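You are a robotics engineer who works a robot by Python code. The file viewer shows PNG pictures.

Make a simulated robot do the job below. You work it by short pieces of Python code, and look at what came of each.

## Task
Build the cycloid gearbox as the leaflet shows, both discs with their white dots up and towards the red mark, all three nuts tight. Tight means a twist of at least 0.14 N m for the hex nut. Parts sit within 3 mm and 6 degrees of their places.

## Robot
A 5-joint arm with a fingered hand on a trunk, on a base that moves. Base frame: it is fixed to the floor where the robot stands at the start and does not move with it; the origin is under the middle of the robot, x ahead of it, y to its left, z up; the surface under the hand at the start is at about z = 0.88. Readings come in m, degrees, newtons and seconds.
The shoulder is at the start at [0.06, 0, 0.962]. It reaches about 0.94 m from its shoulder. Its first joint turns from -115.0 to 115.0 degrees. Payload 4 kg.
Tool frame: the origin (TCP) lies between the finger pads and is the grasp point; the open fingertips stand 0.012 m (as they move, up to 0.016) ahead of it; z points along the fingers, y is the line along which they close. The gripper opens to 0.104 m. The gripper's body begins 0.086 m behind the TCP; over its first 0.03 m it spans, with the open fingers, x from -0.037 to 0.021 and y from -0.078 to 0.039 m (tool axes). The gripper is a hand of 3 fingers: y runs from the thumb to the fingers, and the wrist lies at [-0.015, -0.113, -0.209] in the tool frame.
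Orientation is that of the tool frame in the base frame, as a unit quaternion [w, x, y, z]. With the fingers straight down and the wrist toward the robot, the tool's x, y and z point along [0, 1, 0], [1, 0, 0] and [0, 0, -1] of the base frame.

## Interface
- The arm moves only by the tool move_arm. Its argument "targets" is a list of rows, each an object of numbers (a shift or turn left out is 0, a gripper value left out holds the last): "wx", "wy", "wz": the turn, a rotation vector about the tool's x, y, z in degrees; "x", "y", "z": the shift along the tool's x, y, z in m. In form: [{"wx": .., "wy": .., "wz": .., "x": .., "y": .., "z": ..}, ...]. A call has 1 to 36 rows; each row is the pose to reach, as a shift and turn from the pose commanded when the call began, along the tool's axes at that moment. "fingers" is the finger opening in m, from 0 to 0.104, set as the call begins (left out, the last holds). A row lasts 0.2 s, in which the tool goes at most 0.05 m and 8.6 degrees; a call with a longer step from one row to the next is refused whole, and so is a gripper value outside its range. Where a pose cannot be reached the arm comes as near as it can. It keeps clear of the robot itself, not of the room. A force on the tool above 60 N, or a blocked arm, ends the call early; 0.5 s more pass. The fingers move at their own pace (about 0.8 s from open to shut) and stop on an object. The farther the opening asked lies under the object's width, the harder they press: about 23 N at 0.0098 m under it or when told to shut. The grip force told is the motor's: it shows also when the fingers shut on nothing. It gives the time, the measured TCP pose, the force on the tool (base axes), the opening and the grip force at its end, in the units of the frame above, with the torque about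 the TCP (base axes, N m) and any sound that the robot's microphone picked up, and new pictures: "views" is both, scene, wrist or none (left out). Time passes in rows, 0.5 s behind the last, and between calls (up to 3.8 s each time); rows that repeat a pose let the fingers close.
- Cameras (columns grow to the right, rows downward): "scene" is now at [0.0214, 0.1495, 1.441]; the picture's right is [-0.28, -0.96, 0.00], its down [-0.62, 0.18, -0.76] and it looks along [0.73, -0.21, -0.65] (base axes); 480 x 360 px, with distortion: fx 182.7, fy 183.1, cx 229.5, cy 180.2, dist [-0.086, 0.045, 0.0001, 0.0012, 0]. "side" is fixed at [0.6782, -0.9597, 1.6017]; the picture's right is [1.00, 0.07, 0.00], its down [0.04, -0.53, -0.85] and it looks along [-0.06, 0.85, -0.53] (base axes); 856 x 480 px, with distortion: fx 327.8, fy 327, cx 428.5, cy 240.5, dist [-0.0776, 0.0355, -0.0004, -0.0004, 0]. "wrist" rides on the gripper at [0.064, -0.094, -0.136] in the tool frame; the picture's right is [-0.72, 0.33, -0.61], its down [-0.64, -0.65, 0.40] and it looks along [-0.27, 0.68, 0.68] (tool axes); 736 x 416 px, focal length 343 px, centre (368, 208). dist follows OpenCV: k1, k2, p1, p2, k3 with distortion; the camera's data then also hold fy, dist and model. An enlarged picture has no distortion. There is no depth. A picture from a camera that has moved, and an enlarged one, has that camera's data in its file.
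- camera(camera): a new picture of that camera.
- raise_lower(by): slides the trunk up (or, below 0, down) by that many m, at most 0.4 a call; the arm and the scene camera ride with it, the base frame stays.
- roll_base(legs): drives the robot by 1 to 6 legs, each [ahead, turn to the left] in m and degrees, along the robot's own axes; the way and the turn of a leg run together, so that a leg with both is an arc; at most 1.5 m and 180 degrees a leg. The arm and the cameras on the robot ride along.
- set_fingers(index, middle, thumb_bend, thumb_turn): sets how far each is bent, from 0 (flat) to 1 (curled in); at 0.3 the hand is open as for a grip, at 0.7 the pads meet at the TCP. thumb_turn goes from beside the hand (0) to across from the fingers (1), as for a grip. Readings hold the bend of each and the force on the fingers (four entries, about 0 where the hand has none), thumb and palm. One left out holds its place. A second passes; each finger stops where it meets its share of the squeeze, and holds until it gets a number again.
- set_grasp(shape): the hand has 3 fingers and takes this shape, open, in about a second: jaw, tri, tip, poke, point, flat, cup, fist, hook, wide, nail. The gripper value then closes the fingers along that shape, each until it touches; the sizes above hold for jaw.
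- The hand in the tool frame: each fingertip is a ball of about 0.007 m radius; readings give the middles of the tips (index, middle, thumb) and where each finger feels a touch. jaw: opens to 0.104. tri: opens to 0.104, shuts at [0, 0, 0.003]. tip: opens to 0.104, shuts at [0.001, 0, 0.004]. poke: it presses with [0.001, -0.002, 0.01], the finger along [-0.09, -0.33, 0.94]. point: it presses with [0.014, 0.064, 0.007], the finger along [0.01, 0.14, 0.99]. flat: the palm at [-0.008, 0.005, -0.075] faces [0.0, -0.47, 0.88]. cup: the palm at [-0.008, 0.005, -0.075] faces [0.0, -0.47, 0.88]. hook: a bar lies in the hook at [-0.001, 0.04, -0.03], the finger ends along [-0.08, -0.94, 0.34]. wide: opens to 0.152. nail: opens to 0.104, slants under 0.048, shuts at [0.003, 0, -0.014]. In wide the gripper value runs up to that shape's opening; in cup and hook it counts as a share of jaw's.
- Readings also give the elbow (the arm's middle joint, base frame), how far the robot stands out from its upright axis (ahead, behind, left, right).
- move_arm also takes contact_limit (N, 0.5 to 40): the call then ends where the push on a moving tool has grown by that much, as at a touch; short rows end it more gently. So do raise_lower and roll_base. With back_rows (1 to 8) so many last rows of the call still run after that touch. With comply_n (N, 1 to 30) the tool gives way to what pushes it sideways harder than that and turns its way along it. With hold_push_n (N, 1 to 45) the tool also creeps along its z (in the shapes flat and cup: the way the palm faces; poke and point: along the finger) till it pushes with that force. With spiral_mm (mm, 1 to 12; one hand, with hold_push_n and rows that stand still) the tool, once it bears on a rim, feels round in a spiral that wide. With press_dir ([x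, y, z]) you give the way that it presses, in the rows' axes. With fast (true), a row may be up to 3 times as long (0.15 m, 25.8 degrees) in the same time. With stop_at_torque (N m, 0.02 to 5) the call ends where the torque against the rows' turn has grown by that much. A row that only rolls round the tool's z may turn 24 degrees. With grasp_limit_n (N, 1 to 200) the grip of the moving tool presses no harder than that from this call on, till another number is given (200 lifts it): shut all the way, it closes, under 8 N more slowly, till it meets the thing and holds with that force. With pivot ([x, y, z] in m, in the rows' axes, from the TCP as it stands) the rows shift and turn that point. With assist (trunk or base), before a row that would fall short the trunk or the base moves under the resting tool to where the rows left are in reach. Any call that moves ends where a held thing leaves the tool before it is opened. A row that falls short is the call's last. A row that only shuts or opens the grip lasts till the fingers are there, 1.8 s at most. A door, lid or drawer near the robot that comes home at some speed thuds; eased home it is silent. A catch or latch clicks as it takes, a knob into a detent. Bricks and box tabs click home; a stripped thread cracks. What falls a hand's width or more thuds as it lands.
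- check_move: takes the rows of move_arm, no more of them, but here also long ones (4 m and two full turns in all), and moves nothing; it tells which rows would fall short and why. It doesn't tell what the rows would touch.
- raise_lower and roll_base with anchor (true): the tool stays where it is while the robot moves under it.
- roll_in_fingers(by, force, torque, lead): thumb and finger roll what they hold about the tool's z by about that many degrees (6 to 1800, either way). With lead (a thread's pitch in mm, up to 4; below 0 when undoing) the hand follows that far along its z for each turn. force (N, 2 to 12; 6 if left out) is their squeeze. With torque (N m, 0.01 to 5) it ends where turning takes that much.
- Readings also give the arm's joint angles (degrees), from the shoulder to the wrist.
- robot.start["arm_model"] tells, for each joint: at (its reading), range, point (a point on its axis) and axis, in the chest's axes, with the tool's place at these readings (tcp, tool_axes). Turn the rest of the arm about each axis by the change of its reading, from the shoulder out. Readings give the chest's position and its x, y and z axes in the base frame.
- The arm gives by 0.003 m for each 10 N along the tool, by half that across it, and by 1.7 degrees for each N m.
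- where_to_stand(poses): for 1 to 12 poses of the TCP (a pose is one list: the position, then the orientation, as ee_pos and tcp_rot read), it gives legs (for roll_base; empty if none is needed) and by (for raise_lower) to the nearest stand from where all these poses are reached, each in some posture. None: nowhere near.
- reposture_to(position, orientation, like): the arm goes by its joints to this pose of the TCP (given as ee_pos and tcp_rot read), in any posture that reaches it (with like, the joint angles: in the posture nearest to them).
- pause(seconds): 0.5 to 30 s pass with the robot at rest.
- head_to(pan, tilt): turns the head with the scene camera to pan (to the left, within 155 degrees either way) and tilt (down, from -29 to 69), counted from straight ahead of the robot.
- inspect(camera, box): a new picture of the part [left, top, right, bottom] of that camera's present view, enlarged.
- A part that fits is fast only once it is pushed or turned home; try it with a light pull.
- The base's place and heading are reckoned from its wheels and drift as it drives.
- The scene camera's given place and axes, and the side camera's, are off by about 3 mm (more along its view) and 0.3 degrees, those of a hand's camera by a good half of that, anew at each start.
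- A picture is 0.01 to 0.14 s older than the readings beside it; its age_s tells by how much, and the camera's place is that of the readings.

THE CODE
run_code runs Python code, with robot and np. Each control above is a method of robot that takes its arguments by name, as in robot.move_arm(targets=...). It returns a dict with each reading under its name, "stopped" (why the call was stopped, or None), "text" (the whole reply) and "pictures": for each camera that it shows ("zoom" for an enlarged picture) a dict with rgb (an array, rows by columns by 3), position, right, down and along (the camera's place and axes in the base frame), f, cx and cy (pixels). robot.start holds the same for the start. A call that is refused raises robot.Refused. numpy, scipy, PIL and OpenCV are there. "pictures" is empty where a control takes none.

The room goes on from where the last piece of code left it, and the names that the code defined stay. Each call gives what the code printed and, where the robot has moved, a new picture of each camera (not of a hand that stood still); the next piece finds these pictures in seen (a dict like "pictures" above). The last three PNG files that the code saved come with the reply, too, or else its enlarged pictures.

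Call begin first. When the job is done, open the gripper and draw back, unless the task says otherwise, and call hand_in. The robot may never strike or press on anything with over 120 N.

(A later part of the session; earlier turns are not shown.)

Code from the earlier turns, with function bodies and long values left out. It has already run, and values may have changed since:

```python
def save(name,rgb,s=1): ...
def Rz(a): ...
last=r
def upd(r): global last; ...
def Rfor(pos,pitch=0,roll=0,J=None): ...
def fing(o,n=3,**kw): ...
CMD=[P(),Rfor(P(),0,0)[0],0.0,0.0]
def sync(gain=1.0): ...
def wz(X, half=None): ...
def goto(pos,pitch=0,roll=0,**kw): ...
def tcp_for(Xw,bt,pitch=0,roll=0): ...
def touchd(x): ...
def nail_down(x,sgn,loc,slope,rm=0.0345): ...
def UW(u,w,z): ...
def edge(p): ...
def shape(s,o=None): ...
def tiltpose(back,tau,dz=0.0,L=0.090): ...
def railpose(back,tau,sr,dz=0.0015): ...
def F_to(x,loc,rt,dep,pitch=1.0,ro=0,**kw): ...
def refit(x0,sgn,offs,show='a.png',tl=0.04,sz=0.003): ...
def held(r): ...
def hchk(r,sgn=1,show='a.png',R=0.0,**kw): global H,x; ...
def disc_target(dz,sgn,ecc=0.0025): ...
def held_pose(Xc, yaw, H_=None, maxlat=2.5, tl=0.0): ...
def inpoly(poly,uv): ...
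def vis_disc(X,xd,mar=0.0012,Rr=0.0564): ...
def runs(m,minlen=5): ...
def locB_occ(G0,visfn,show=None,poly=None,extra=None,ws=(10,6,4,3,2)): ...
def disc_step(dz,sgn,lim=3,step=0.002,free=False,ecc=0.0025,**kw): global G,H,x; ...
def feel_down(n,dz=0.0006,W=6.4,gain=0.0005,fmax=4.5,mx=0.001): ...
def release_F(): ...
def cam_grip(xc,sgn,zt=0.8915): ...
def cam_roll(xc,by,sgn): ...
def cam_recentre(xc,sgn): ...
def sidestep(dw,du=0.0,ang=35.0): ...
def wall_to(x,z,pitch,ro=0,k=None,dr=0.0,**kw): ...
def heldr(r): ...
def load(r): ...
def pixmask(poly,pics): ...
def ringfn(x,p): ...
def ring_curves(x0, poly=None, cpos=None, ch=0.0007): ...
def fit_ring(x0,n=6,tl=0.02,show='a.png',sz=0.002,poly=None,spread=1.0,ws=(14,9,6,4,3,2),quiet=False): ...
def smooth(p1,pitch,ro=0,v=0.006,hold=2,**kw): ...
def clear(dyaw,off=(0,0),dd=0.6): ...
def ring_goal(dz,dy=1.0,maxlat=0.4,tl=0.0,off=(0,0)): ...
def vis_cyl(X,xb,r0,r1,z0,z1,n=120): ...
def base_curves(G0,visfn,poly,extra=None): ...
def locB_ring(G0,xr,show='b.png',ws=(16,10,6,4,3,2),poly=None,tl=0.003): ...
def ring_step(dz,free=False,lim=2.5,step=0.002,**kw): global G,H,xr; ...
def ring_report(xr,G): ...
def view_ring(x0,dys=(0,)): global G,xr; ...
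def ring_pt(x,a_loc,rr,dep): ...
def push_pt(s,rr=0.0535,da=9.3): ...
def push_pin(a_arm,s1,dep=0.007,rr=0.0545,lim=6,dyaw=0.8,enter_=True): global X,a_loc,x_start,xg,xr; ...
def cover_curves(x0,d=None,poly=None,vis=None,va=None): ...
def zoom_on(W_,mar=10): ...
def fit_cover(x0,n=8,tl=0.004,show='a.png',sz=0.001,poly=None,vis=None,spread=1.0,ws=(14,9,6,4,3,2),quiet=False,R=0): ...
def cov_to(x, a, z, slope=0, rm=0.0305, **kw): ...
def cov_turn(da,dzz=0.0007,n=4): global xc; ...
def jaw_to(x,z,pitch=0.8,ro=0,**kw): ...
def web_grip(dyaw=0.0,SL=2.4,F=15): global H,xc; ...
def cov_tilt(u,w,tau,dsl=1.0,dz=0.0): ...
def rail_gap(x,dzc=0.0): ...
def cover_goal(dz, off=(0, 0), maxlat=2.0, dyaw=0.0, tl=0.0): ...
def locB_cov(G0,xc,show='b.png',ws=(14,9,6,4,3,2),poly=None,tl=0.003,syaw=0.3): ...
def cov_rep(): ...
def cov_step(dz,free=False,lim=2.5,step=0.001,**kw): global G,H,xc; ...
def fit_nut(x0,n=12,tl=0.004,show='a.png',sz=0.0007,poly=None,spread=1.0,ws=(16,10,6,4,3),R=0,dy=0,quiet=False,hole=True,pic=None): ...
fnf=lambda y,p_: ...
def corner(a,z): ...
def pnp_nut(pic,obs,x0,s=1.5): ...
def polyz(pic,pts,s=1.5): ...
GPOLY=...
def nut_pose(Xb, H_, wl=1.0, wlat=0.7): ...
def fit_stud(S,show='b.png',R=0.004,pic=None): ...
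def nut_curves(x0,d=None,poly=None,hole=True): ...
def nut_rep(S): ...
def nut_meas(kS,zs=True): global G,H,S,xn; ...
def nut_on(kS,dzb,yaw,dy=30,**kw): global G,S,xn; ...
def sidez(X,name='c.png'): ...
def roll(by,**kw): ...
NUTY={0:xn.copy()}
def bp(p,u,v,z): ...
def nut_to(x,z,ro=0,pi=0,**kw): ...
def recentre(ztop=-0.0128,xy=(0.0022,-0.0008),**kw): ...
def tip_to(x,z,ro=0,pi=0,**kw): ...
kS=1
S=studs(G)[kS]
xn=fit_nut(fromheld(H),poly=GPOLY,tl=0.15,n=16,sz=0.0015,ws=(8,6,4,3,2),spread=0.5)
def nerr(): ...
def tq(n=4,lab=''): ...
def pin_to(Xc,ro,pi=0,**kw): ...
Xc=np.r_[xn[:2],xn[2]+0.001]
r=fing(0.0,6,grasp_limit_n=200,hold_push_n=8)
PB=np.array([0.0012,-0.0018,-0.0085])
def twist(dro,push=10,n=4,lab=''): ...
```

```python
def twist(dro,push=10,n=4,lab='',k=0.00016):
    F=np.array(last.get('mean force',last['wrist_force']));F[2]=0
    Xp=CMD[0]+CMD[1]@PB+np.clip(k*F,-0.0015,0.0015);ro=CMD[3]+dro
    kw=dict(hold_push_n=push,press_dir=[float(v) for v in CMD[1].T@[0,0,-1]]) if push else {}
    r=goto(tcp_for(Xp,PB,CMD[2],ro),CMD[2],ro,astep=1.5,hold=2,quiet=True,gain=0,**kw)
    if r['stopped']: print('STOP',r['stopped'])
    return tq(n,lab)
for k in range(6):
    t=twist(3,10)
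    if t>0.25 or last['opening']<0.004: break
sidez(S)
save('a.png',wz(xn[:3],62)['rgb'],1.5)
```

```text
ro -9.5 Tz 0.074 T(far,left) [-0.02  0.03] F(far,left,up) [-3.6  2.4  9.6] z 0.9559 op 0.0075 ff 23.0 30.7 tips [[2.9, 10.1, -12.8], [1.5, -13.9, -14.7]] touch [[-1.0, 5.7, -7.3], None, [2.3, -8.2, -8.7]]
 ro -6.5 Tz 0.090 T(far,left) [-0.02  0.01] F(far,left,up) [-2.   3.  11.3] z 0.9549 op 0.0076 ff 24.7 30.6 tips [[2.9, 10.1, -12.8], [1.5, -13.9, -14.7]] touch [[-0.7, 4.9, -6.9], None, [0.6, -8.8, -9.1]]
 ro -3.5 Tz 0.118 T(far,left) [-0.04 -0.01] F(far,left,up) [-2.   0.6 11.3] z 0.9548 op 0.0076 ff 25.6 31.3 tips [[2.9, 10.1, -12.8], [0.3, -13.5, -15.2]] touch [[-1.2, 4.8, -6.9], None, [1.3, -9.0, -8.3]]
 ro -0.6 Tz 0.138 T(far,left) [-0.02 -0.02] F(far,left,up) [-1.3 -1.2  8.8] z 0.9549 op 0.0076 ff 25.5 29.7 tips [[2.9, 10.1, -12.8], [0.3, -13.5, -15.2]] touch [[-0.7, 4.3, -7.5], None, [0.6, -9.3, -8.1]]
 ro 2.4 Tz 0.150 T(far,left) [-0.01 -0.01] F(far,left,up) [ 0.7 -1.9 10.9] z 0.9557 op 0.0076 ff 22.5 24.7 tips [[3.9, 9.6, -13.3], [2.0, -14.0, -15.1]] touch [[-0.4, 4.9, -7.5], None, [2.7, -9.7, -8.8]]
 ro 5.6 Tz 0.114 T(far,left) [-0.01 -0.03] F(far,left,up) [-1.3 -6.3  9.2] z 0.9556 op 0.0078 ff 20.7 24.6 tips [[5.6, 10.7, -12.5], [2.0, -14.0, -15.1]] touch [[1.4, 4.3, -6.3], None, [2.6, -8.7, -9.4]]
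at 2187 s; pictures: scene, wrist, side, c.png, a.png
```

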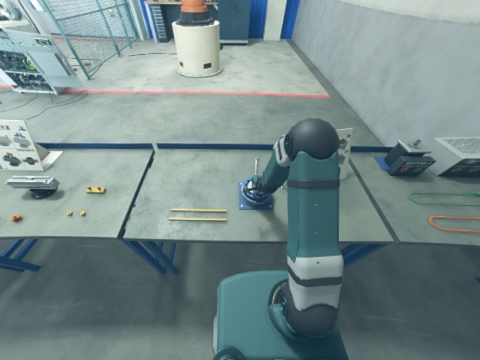

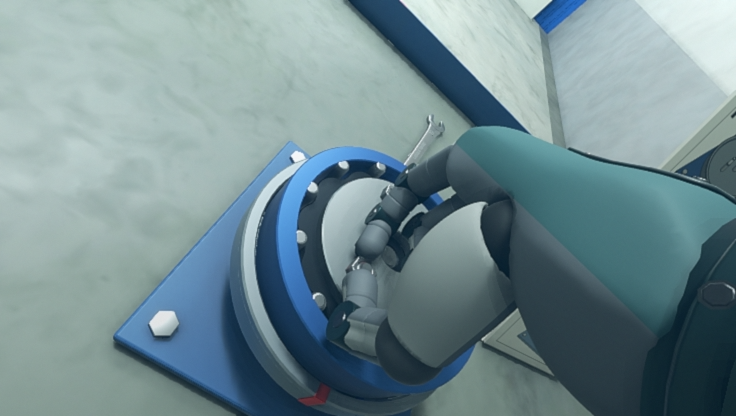

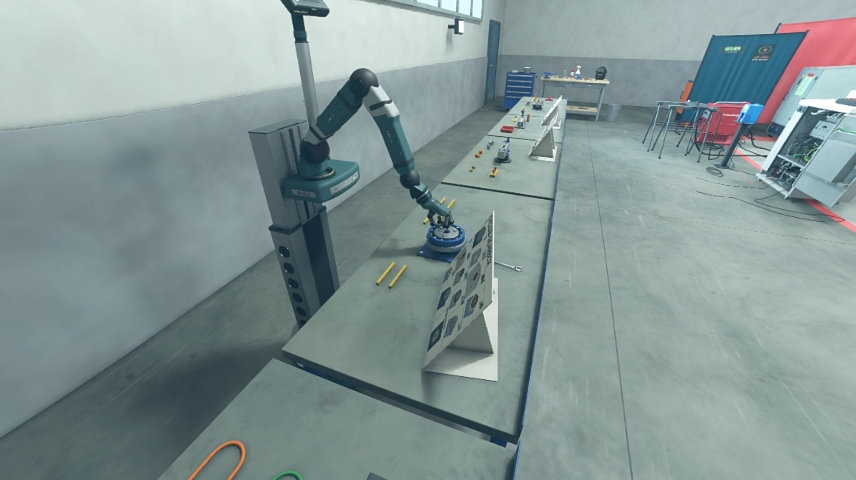

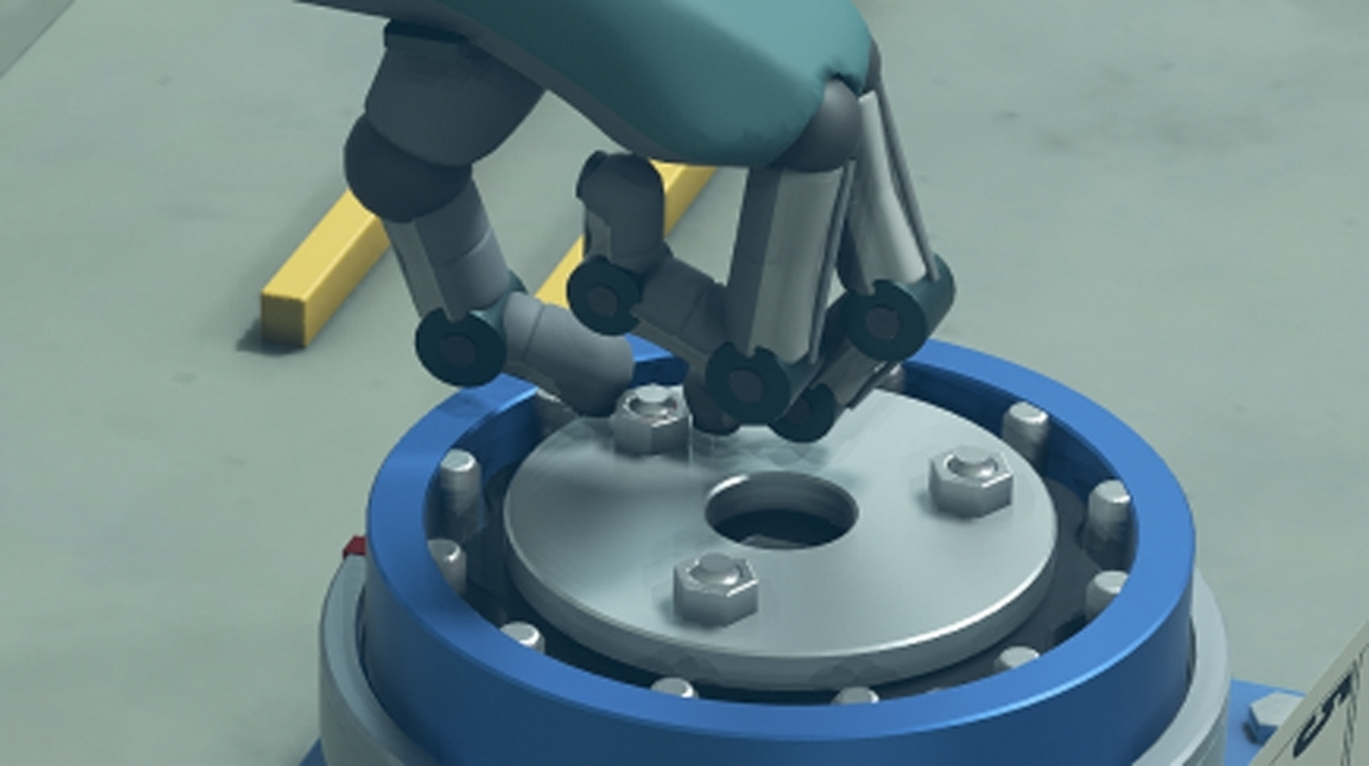

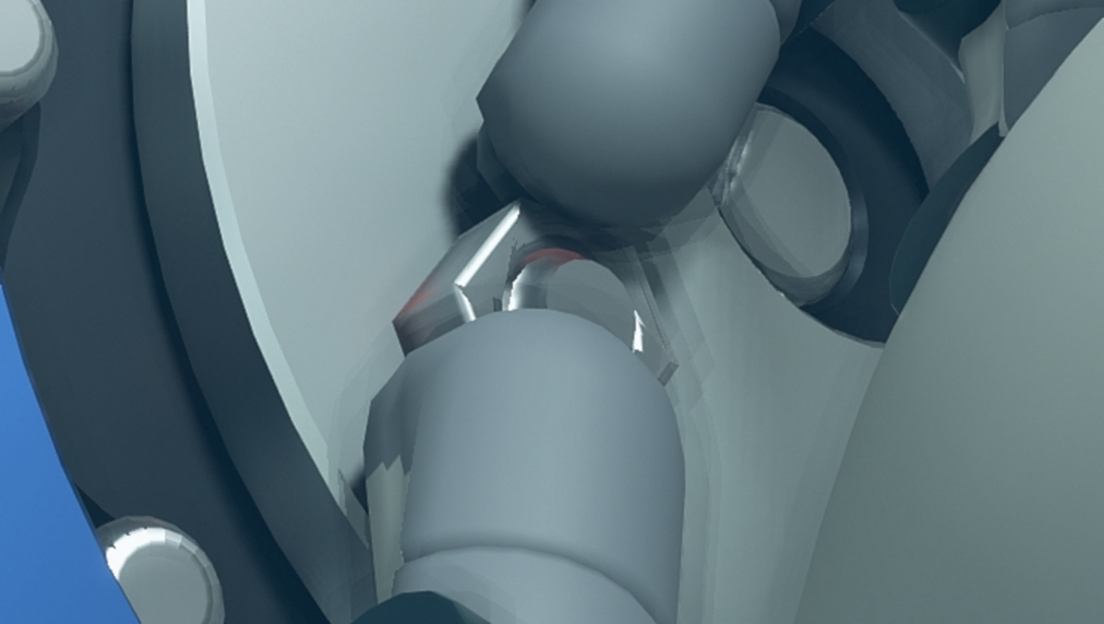

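```python
Xp=CMD[0]+CMD[1]@PB
r=goto(CMD[0]+[0,0,0.002],CMD[2],CMD[3],gain=0,quiet=True,fingers=0.021,hold=4);sync();tq(2)
nut_on(kS,-0.0080,Rfor(S)[1]+17,dy=20,sz=0.001)
r=recentre(-0.0115);
nut_on(kS,-0.0080,xn[3],dy=0,sz=0.001)
sidez(S)
```

```text
ro 5.6 Tz 0.000 T(far,left) [-0.01  0.  ] F(far,left,up) [-0.1  0.1  0. ] z 0.9529 op 0.0209 ff 0.1 0.0 tips [[2.6, 18.1, -12.9], [1.1, -17.8, -15.1]] touch []
base [ 0.6003  0.1976  0.9661 15.8147] tilt [ 0.16 -0.02] q 0.95
nut [0.5754 0.2218 0.9652] flat rel 11.4 tilt(lat,lon) [ 0.  -0.1] tool [  1.47  -0.74 -12.12] q 0.95
   nut bottom - stud top (far,left,up) [-0.55  0.56 -7.75] hand [0.9 5.6]
t 2190.4 pos [0.5753 0.2173 0.9532] pitch/roll/az -0.2 -0.0 -10.6 F [-0.11, -0.24, 0.27] op 0.0209 gf 0.1   
base [ 0.6008  0.1984  0.9665 16.0845] tilt [ 0.05 -0.13] q 0.94
nut [0.5756 0.2227 0.9658] flat rel 11.3 tilt(lat,lon) [-0.  -0.1] tool [  3.61  -1.38 -12.08] q 0.95
   nut bottom - stud top (far,left,up) [-0.87  0.54 -7.57] hand [0. 0.]
at 2190 s; pictures: scene, wrist, side, b.png, a.png, c.png
```

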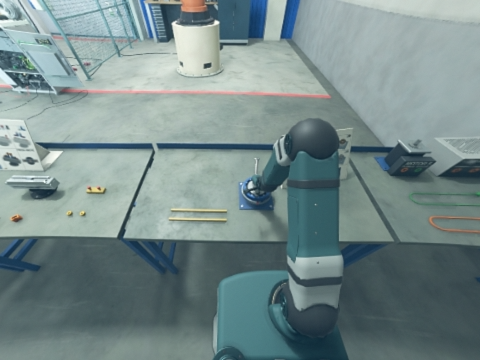

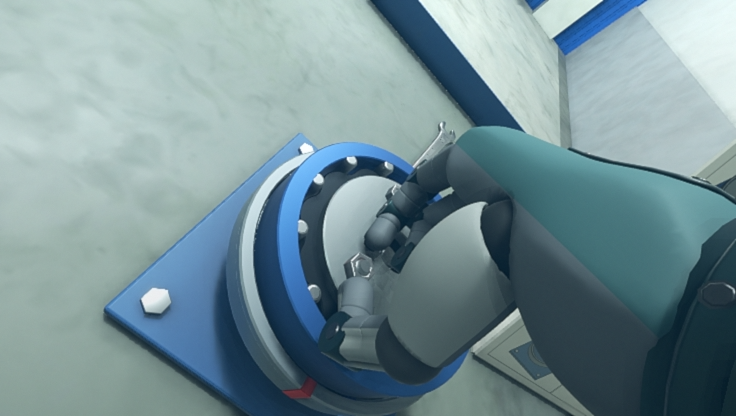

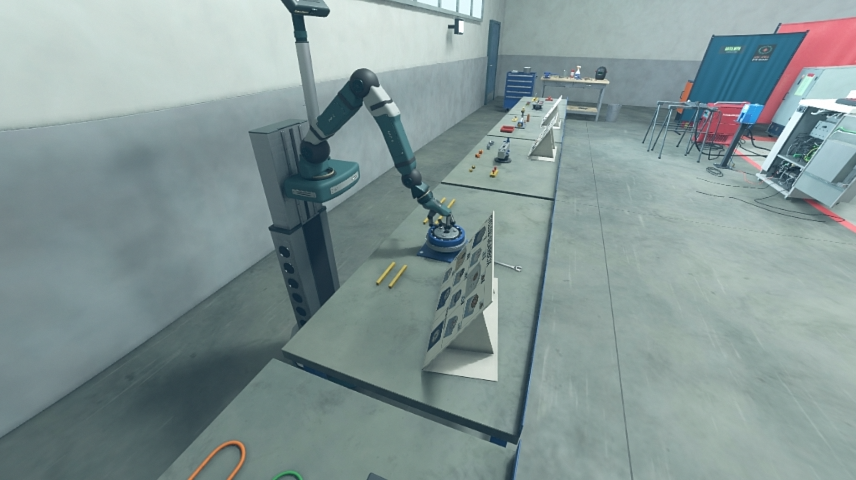

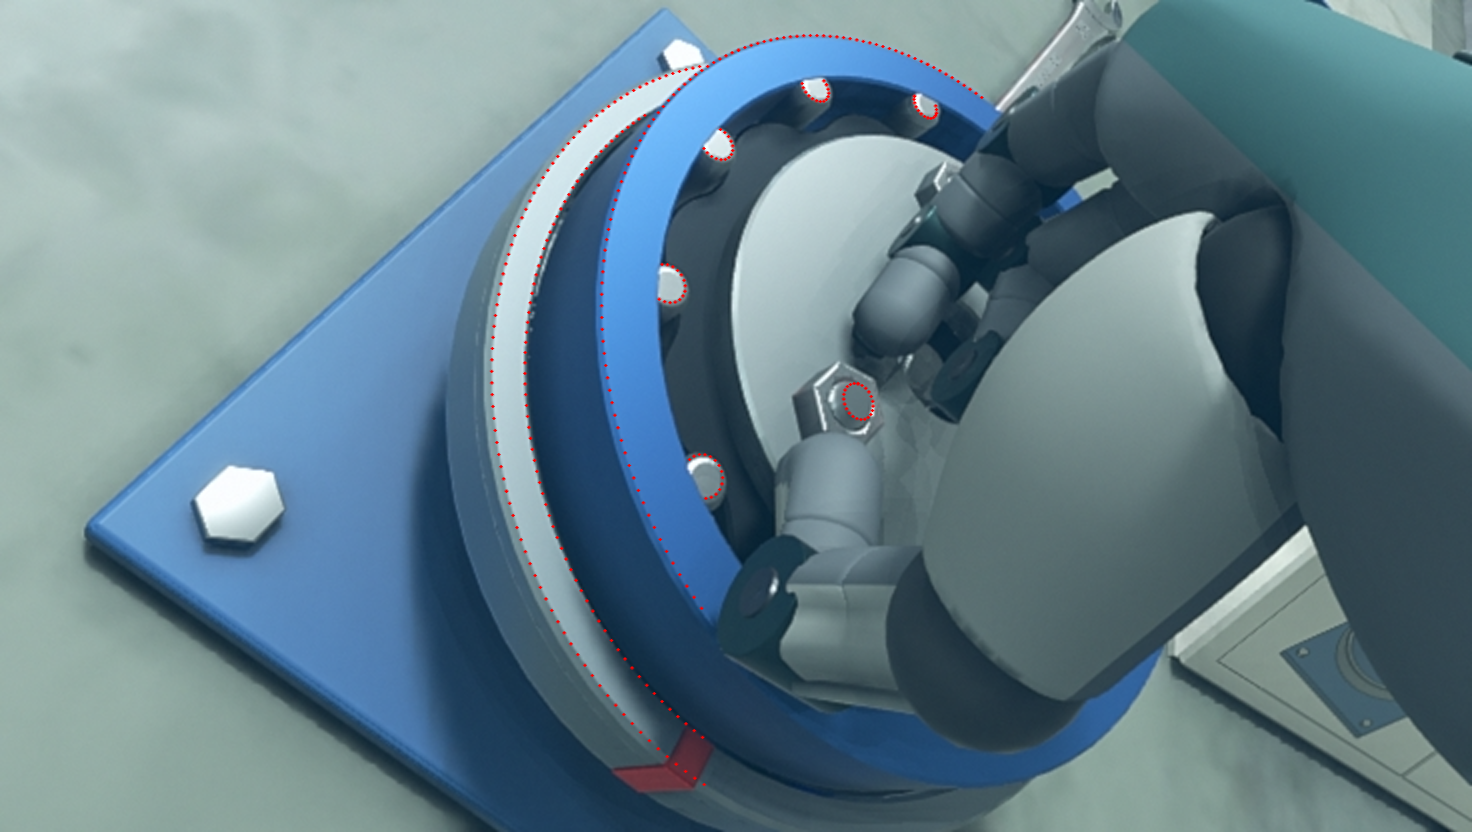

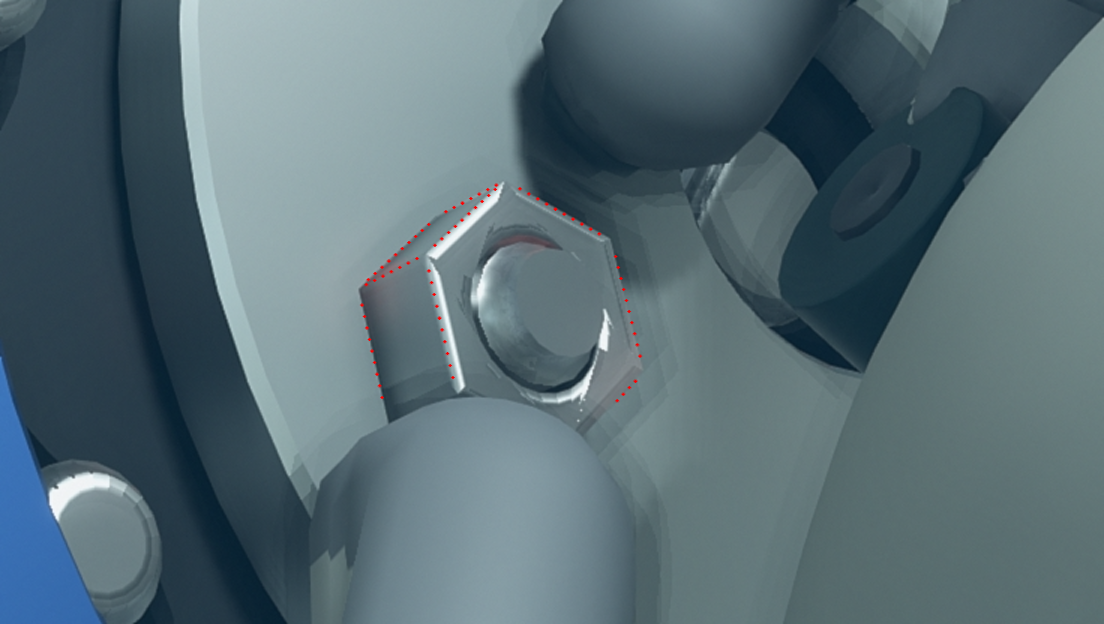

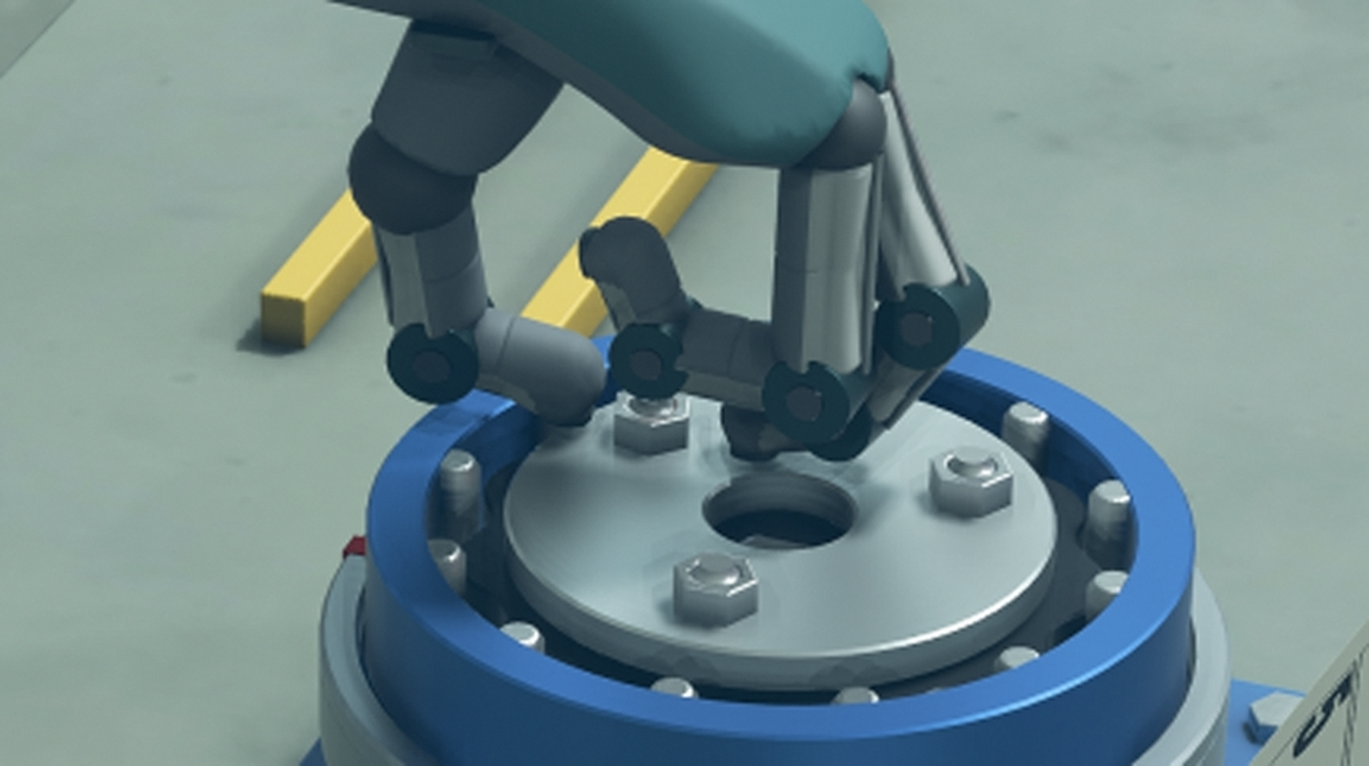

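```python
def grip_nut(ro,push=14,pi=1):
    global PB
    PB=np.array([0.0024,-0.0012,-0.0125])
    r=pin_to(np.r_[xn[:2],xn[2]+0.002],ro,pi,step=0.002,astep=3,hold=2,contact_limit=3)
    nut_on(kS,-0.0080,xn[3],dy=0,sz=0.001)
    r=pin_to(np.r_[xn[:2],xn[2]-0.003],ro,pi,step=0.0007,contact_limit=2);tq(1,'down')
    r=fing(0.0,5,grasp_limit_n=8,hold_push_n=5,press_dir=[float(v) for v in CMD[1].T@[0,0,-1]]);sync();tq(1,'8N')
    r=fing(0.0,6,grasp_limit_n=200,hold_push_n=push,press_dir=[float(v) for v in CMD[1].T@[0,0,-1]]);sync()
    PB=np.array([0.0020,-0.0018,-0.0105]);tq(3,'23N')
grip_nut(-6)
for k in range(6):
    t=twist(3,14,k=0.0001)
    if t>0.24 or last['opening']<0.004: break
sidez(S)
save('a.png',wz(xn[:3],62)['rgb'],1.5)
```

```text
base [ 0.6007  0.1979  0.9664 15.9849] tilt [ 0.1  -0.11] q 0.92
nut [0.5757 0.2221 0.9652] flat rel 11.4 tilt(lat,lon) [ 0.  -0.1] tool [ 2.   -1.05 -9.95] q 0.97
   nut bottom - stud top (far,left,up) [-0.58  0.51 -8.01] hand [ 1. -6.]
down ro -6.0 Tz 0.021 T(far,left) [0.   0.08] F(far,left,up) [ 1.2 -1.9  5.1] z 0.9520 op 0.0214 ff 0.0 0.0 tips [[3.5, 17.0, -14.2], [1.1, -17.8, -15.1]] touch []
8N ro -6.1 Tz 0.042 T(far,left) [-0.01 -0.02] F(far,left,up) [ 1.8 -2.1  5.4] z 0.9524 op 0.0075 ff 9.0 7.5 tips [[3.7, 8.5, -14.2], [2.8, -13.5, -14.6]] touch [[0.8, 5.9, -8.6], None, [3.7, -8.7, -8.6]]
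23N ro -5.8 Tz 0.088 T(far,left) [ 0.01 -0.03] F(far,left,up) [-0.4 -6.7 13.1] z 0.9516 op 0.0075 ff 20.7 22.7 tips [[2.9, 9.5, -14.0], [1.7, -13.7, -16.4]] touch [[-0.5, 4.8, -8.7], None, [3.6, -8.2, -9.3]]
 ro -3.0 Tz 0.141 T(far,left) [-0.01 -0.  ] F(far,left,up) [-0.6  1.  14.7] z 0.9525 op 0.0081 ff 23.8 24.5 tips [[2.9, 9.5, -14.0], [0.9, -13.0, -15.4]] touch [[-0.9, 4.8, -8.7], None, [2.4, -8.2, -8.7]]
 ro -0.2 Tz 0.180 T(far,left) [-0.01 -0.02] F(far,left,up) [-0.7 -0.5 15. ] z 0.9524 op 0.0081 ff 24.7 25.5 tips [[2.9, 9.5, -14.0], [0.9, -13.0, -15.4]] touch [[-1.4, 4.9, -9.7], None, [3.3, -7.7, -9.3]]
 ro 2.7 Tz 0.229 T(far,left) [-0.04 -0.01] F(far,left,up) [-0.5 -2.7 14.8] z 0.9508 op 0.008 ff 25.1 26.1 tips [[2.9, 9.5, -14.0], [0.6, -12.7, -15.4]] touch [[-1.1, 5.9, -8.8], None, [3.1, -9.2, -7.9]]
 ro 5.6 Tz 0.207 T(far,left) [-0.04 -0.01] F(far,left,up) [-0.6 -2.4 15. ] z 0.9505 op 0.0083 ff 24.4 24.6 tips [[3.1, 10.1, -12.9], [0.3, -13.5, -15.7]] touch [[-0.3, 5.5, -8.6], None, [2.7, -8.0, -8.8]]
 ro 8.5 Tz 0.244 T(far,left) [-0.05 -0.05] F(far,left,up) [ 0.4 -2.2 12.9] z 0.9505 op 0.0087 ff 26.3 25.1 tips [[3.9, 11.0, -14.6], [1.5, -13.3, -16.0]] touch [[-0.6, 6.6, -9.2], None, [2.5, -7.2, -8.8]]
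at 2216 s; pictures: scene, wrist, side, b.png, c.png, a.png
```

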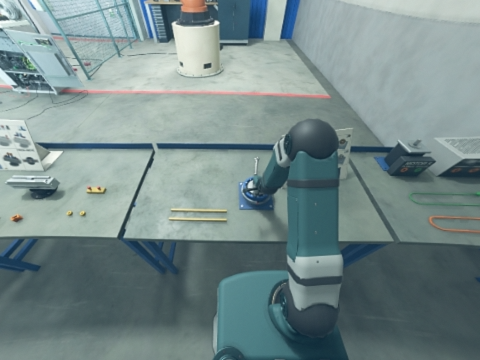

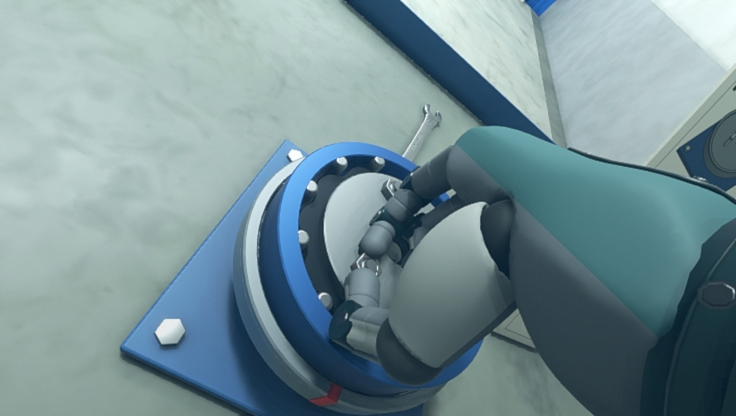

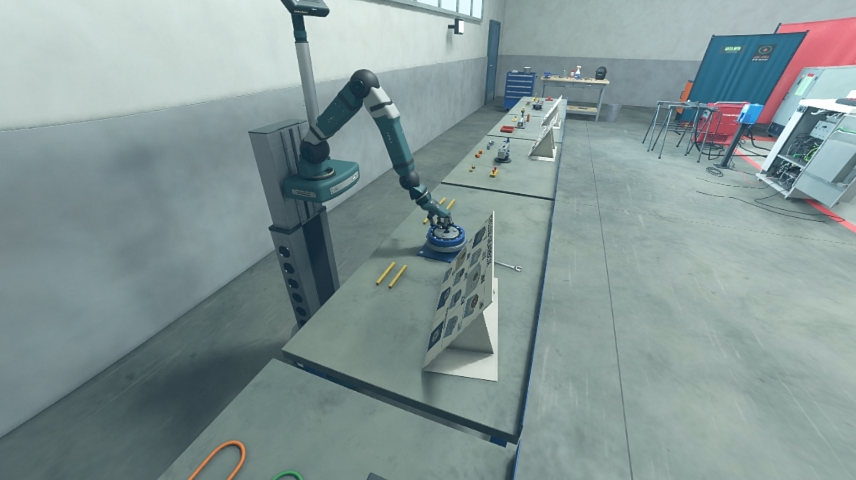

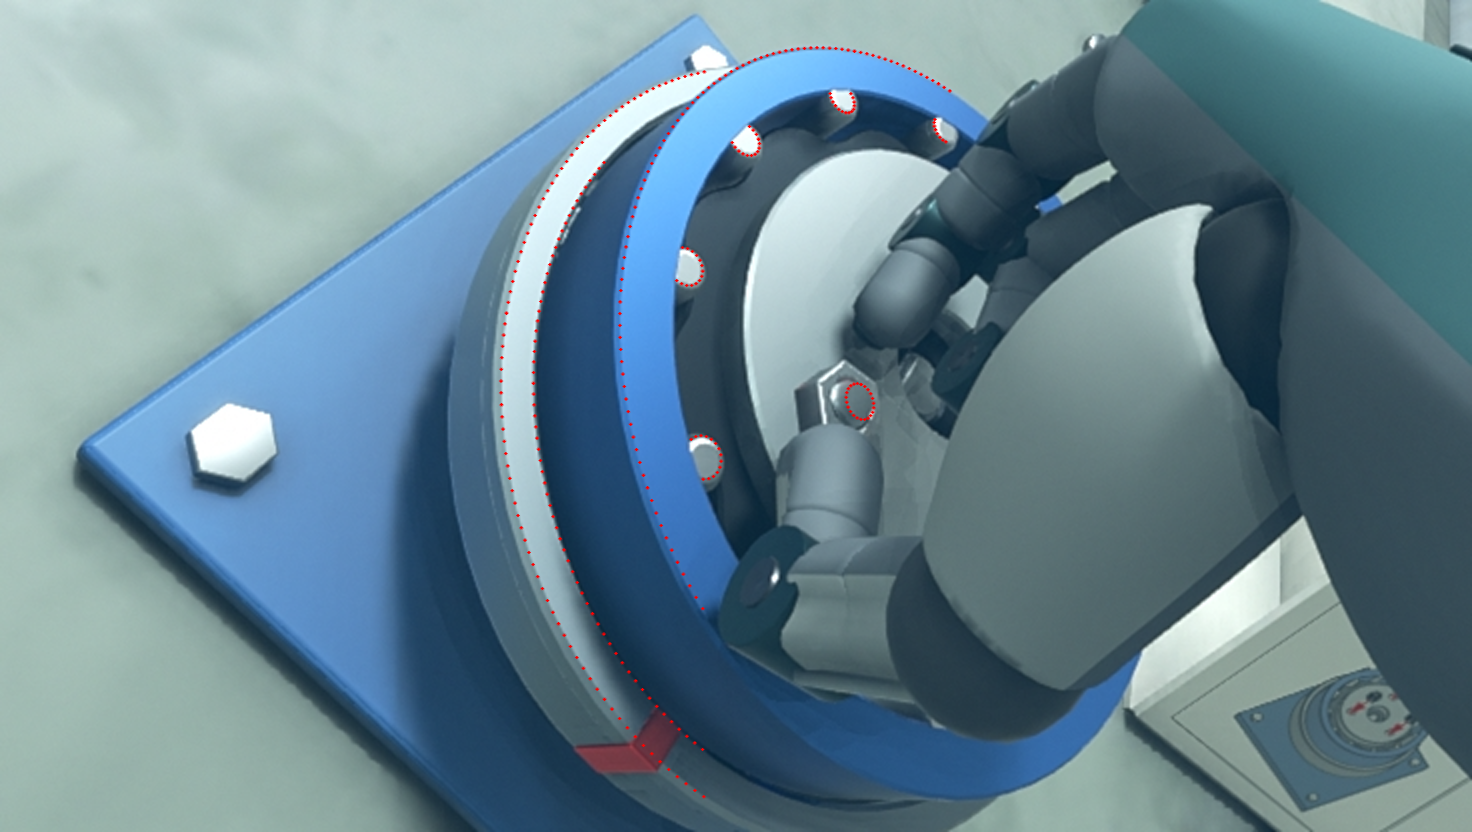

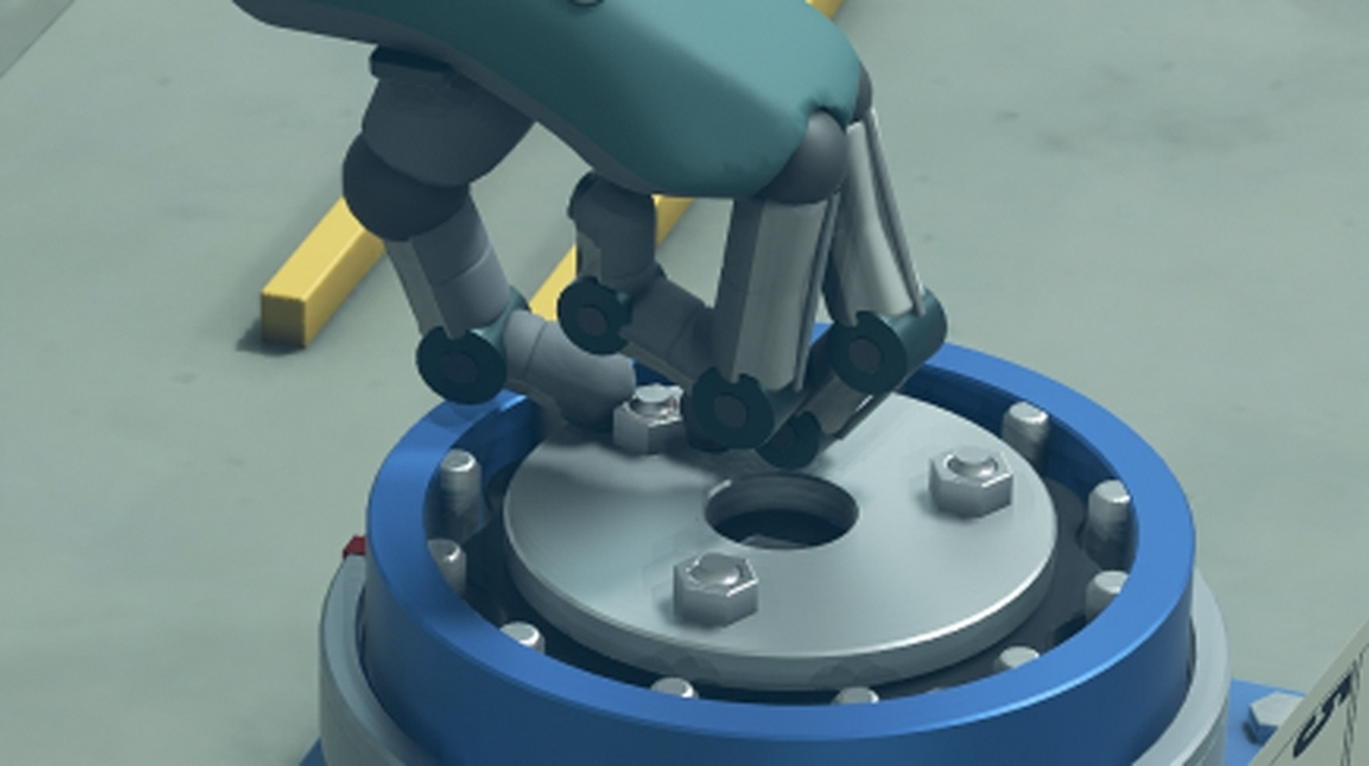

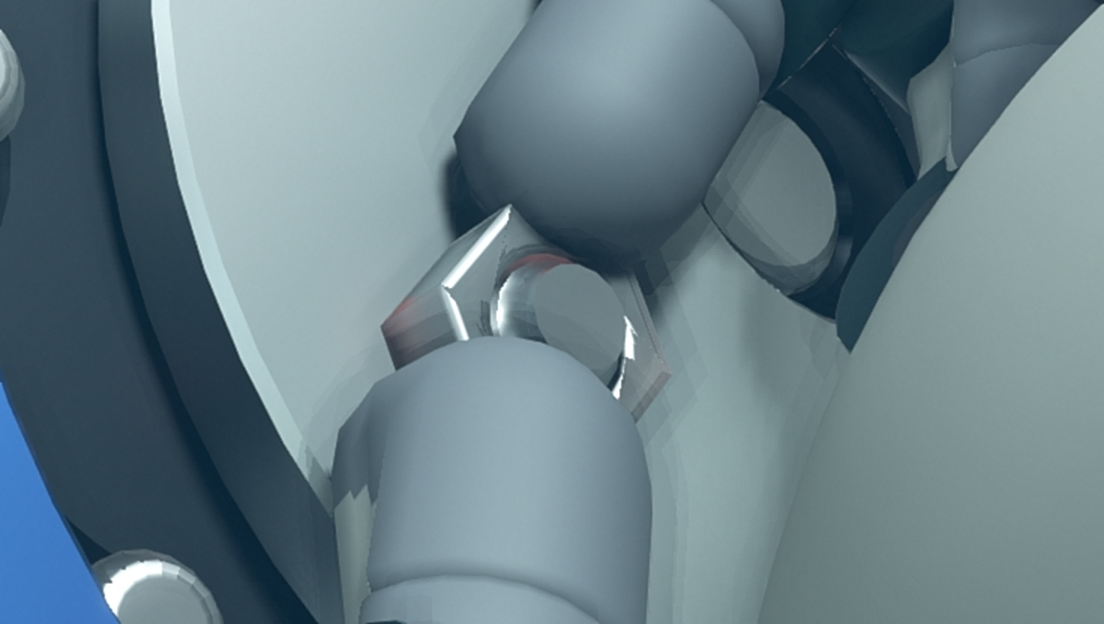

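```python
t=twist(2,9,k=0.0001,n=6)
t=twist(1,5,k=0.0001,n=6)
t=twist(1,2,k=0.0001,n=6)
save('d.png',wz(xn[:3],62)['rgb'],1.5)
def release():
    r=goto(CMD[0]+[0,0,0.0015],CMD[2],CMD[3],gain=0,quiet=True,fingers=0.021,hold=4);sync()
    r=goto(CMD[0]+[0,0,0.002],CMD[2],CMD[3],gain=0,quiet=True);tq(2,'open')
release()
nut_on(kS,-0.0080,Rfor(S)[1]+6,dy=10,sz=0.001)
```

```text
ro 10.7 Tz 0.231 T(far,left) [-0.02 -0.04] F(far,left,up) [0.9 3.1 9. ] z 0.9516 op 0.0083 ff 26.7 24.2 tips [[3.9, 11.0, -14.6], [3.5, -13.0, -14.6]] touch [[-0.1, 5.7, -7.8], None, [1.9, -8.7, -8.1]]
 ro 11.6 Tz 0.213 T(far,left) [-0.   -0.04] F(far,left,up) [1.7 4.5 4.5] z 0.9519 op 0.0081 ff 25.1 21.5 tips [[3.9, 11.0, -14.6], [4.0, -12.5, -15.2]] touch [[-0.2, 6.0, -8.5], None, [2.3, -7.6, -8.4]]
 ro 12.9 Tz 0.163 T(far,left) [ 0.   -0.02] F(far,left,up) [-1.6  1.7  1.1] z 0.9525 op 0.0071 ff 18.1 19.7 tips [[4.0, 10.5, -12.4], [5.6, -13.3, -14.8]] touch [[0.2, 5.9, -7.8], None, [3.6, -9.2, -7.8]]
open ro 13.2 Tz 0.020 T(far,left) [-0.01  0.02] F(far,left,up) [-0.1  0.1 -0.1] z 0.9553 op 0.0222 ff 0.0 0.1 tips [[3.0, 18.1, -14.2], [2.9, -18.7, -14.6]] touch []
base [ 0.5997  0.1957  0.9657 15.8122] tilt [ 0.11 -0.03] q 0.95
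nut [0.575  0.2199 0.9645] flat rel 4.4 tilt(lat,lon) [ 0. -0.] tool [ 2.95 -0.81 -9.43] q 0.90
   nut bottom - stud top (far,left,up) [-0.37  0.55 -7.93] hand [ 1.1 13.2]
at 2230 s; pictures: scene, wrist, side, d.png, b.png, a.png
```

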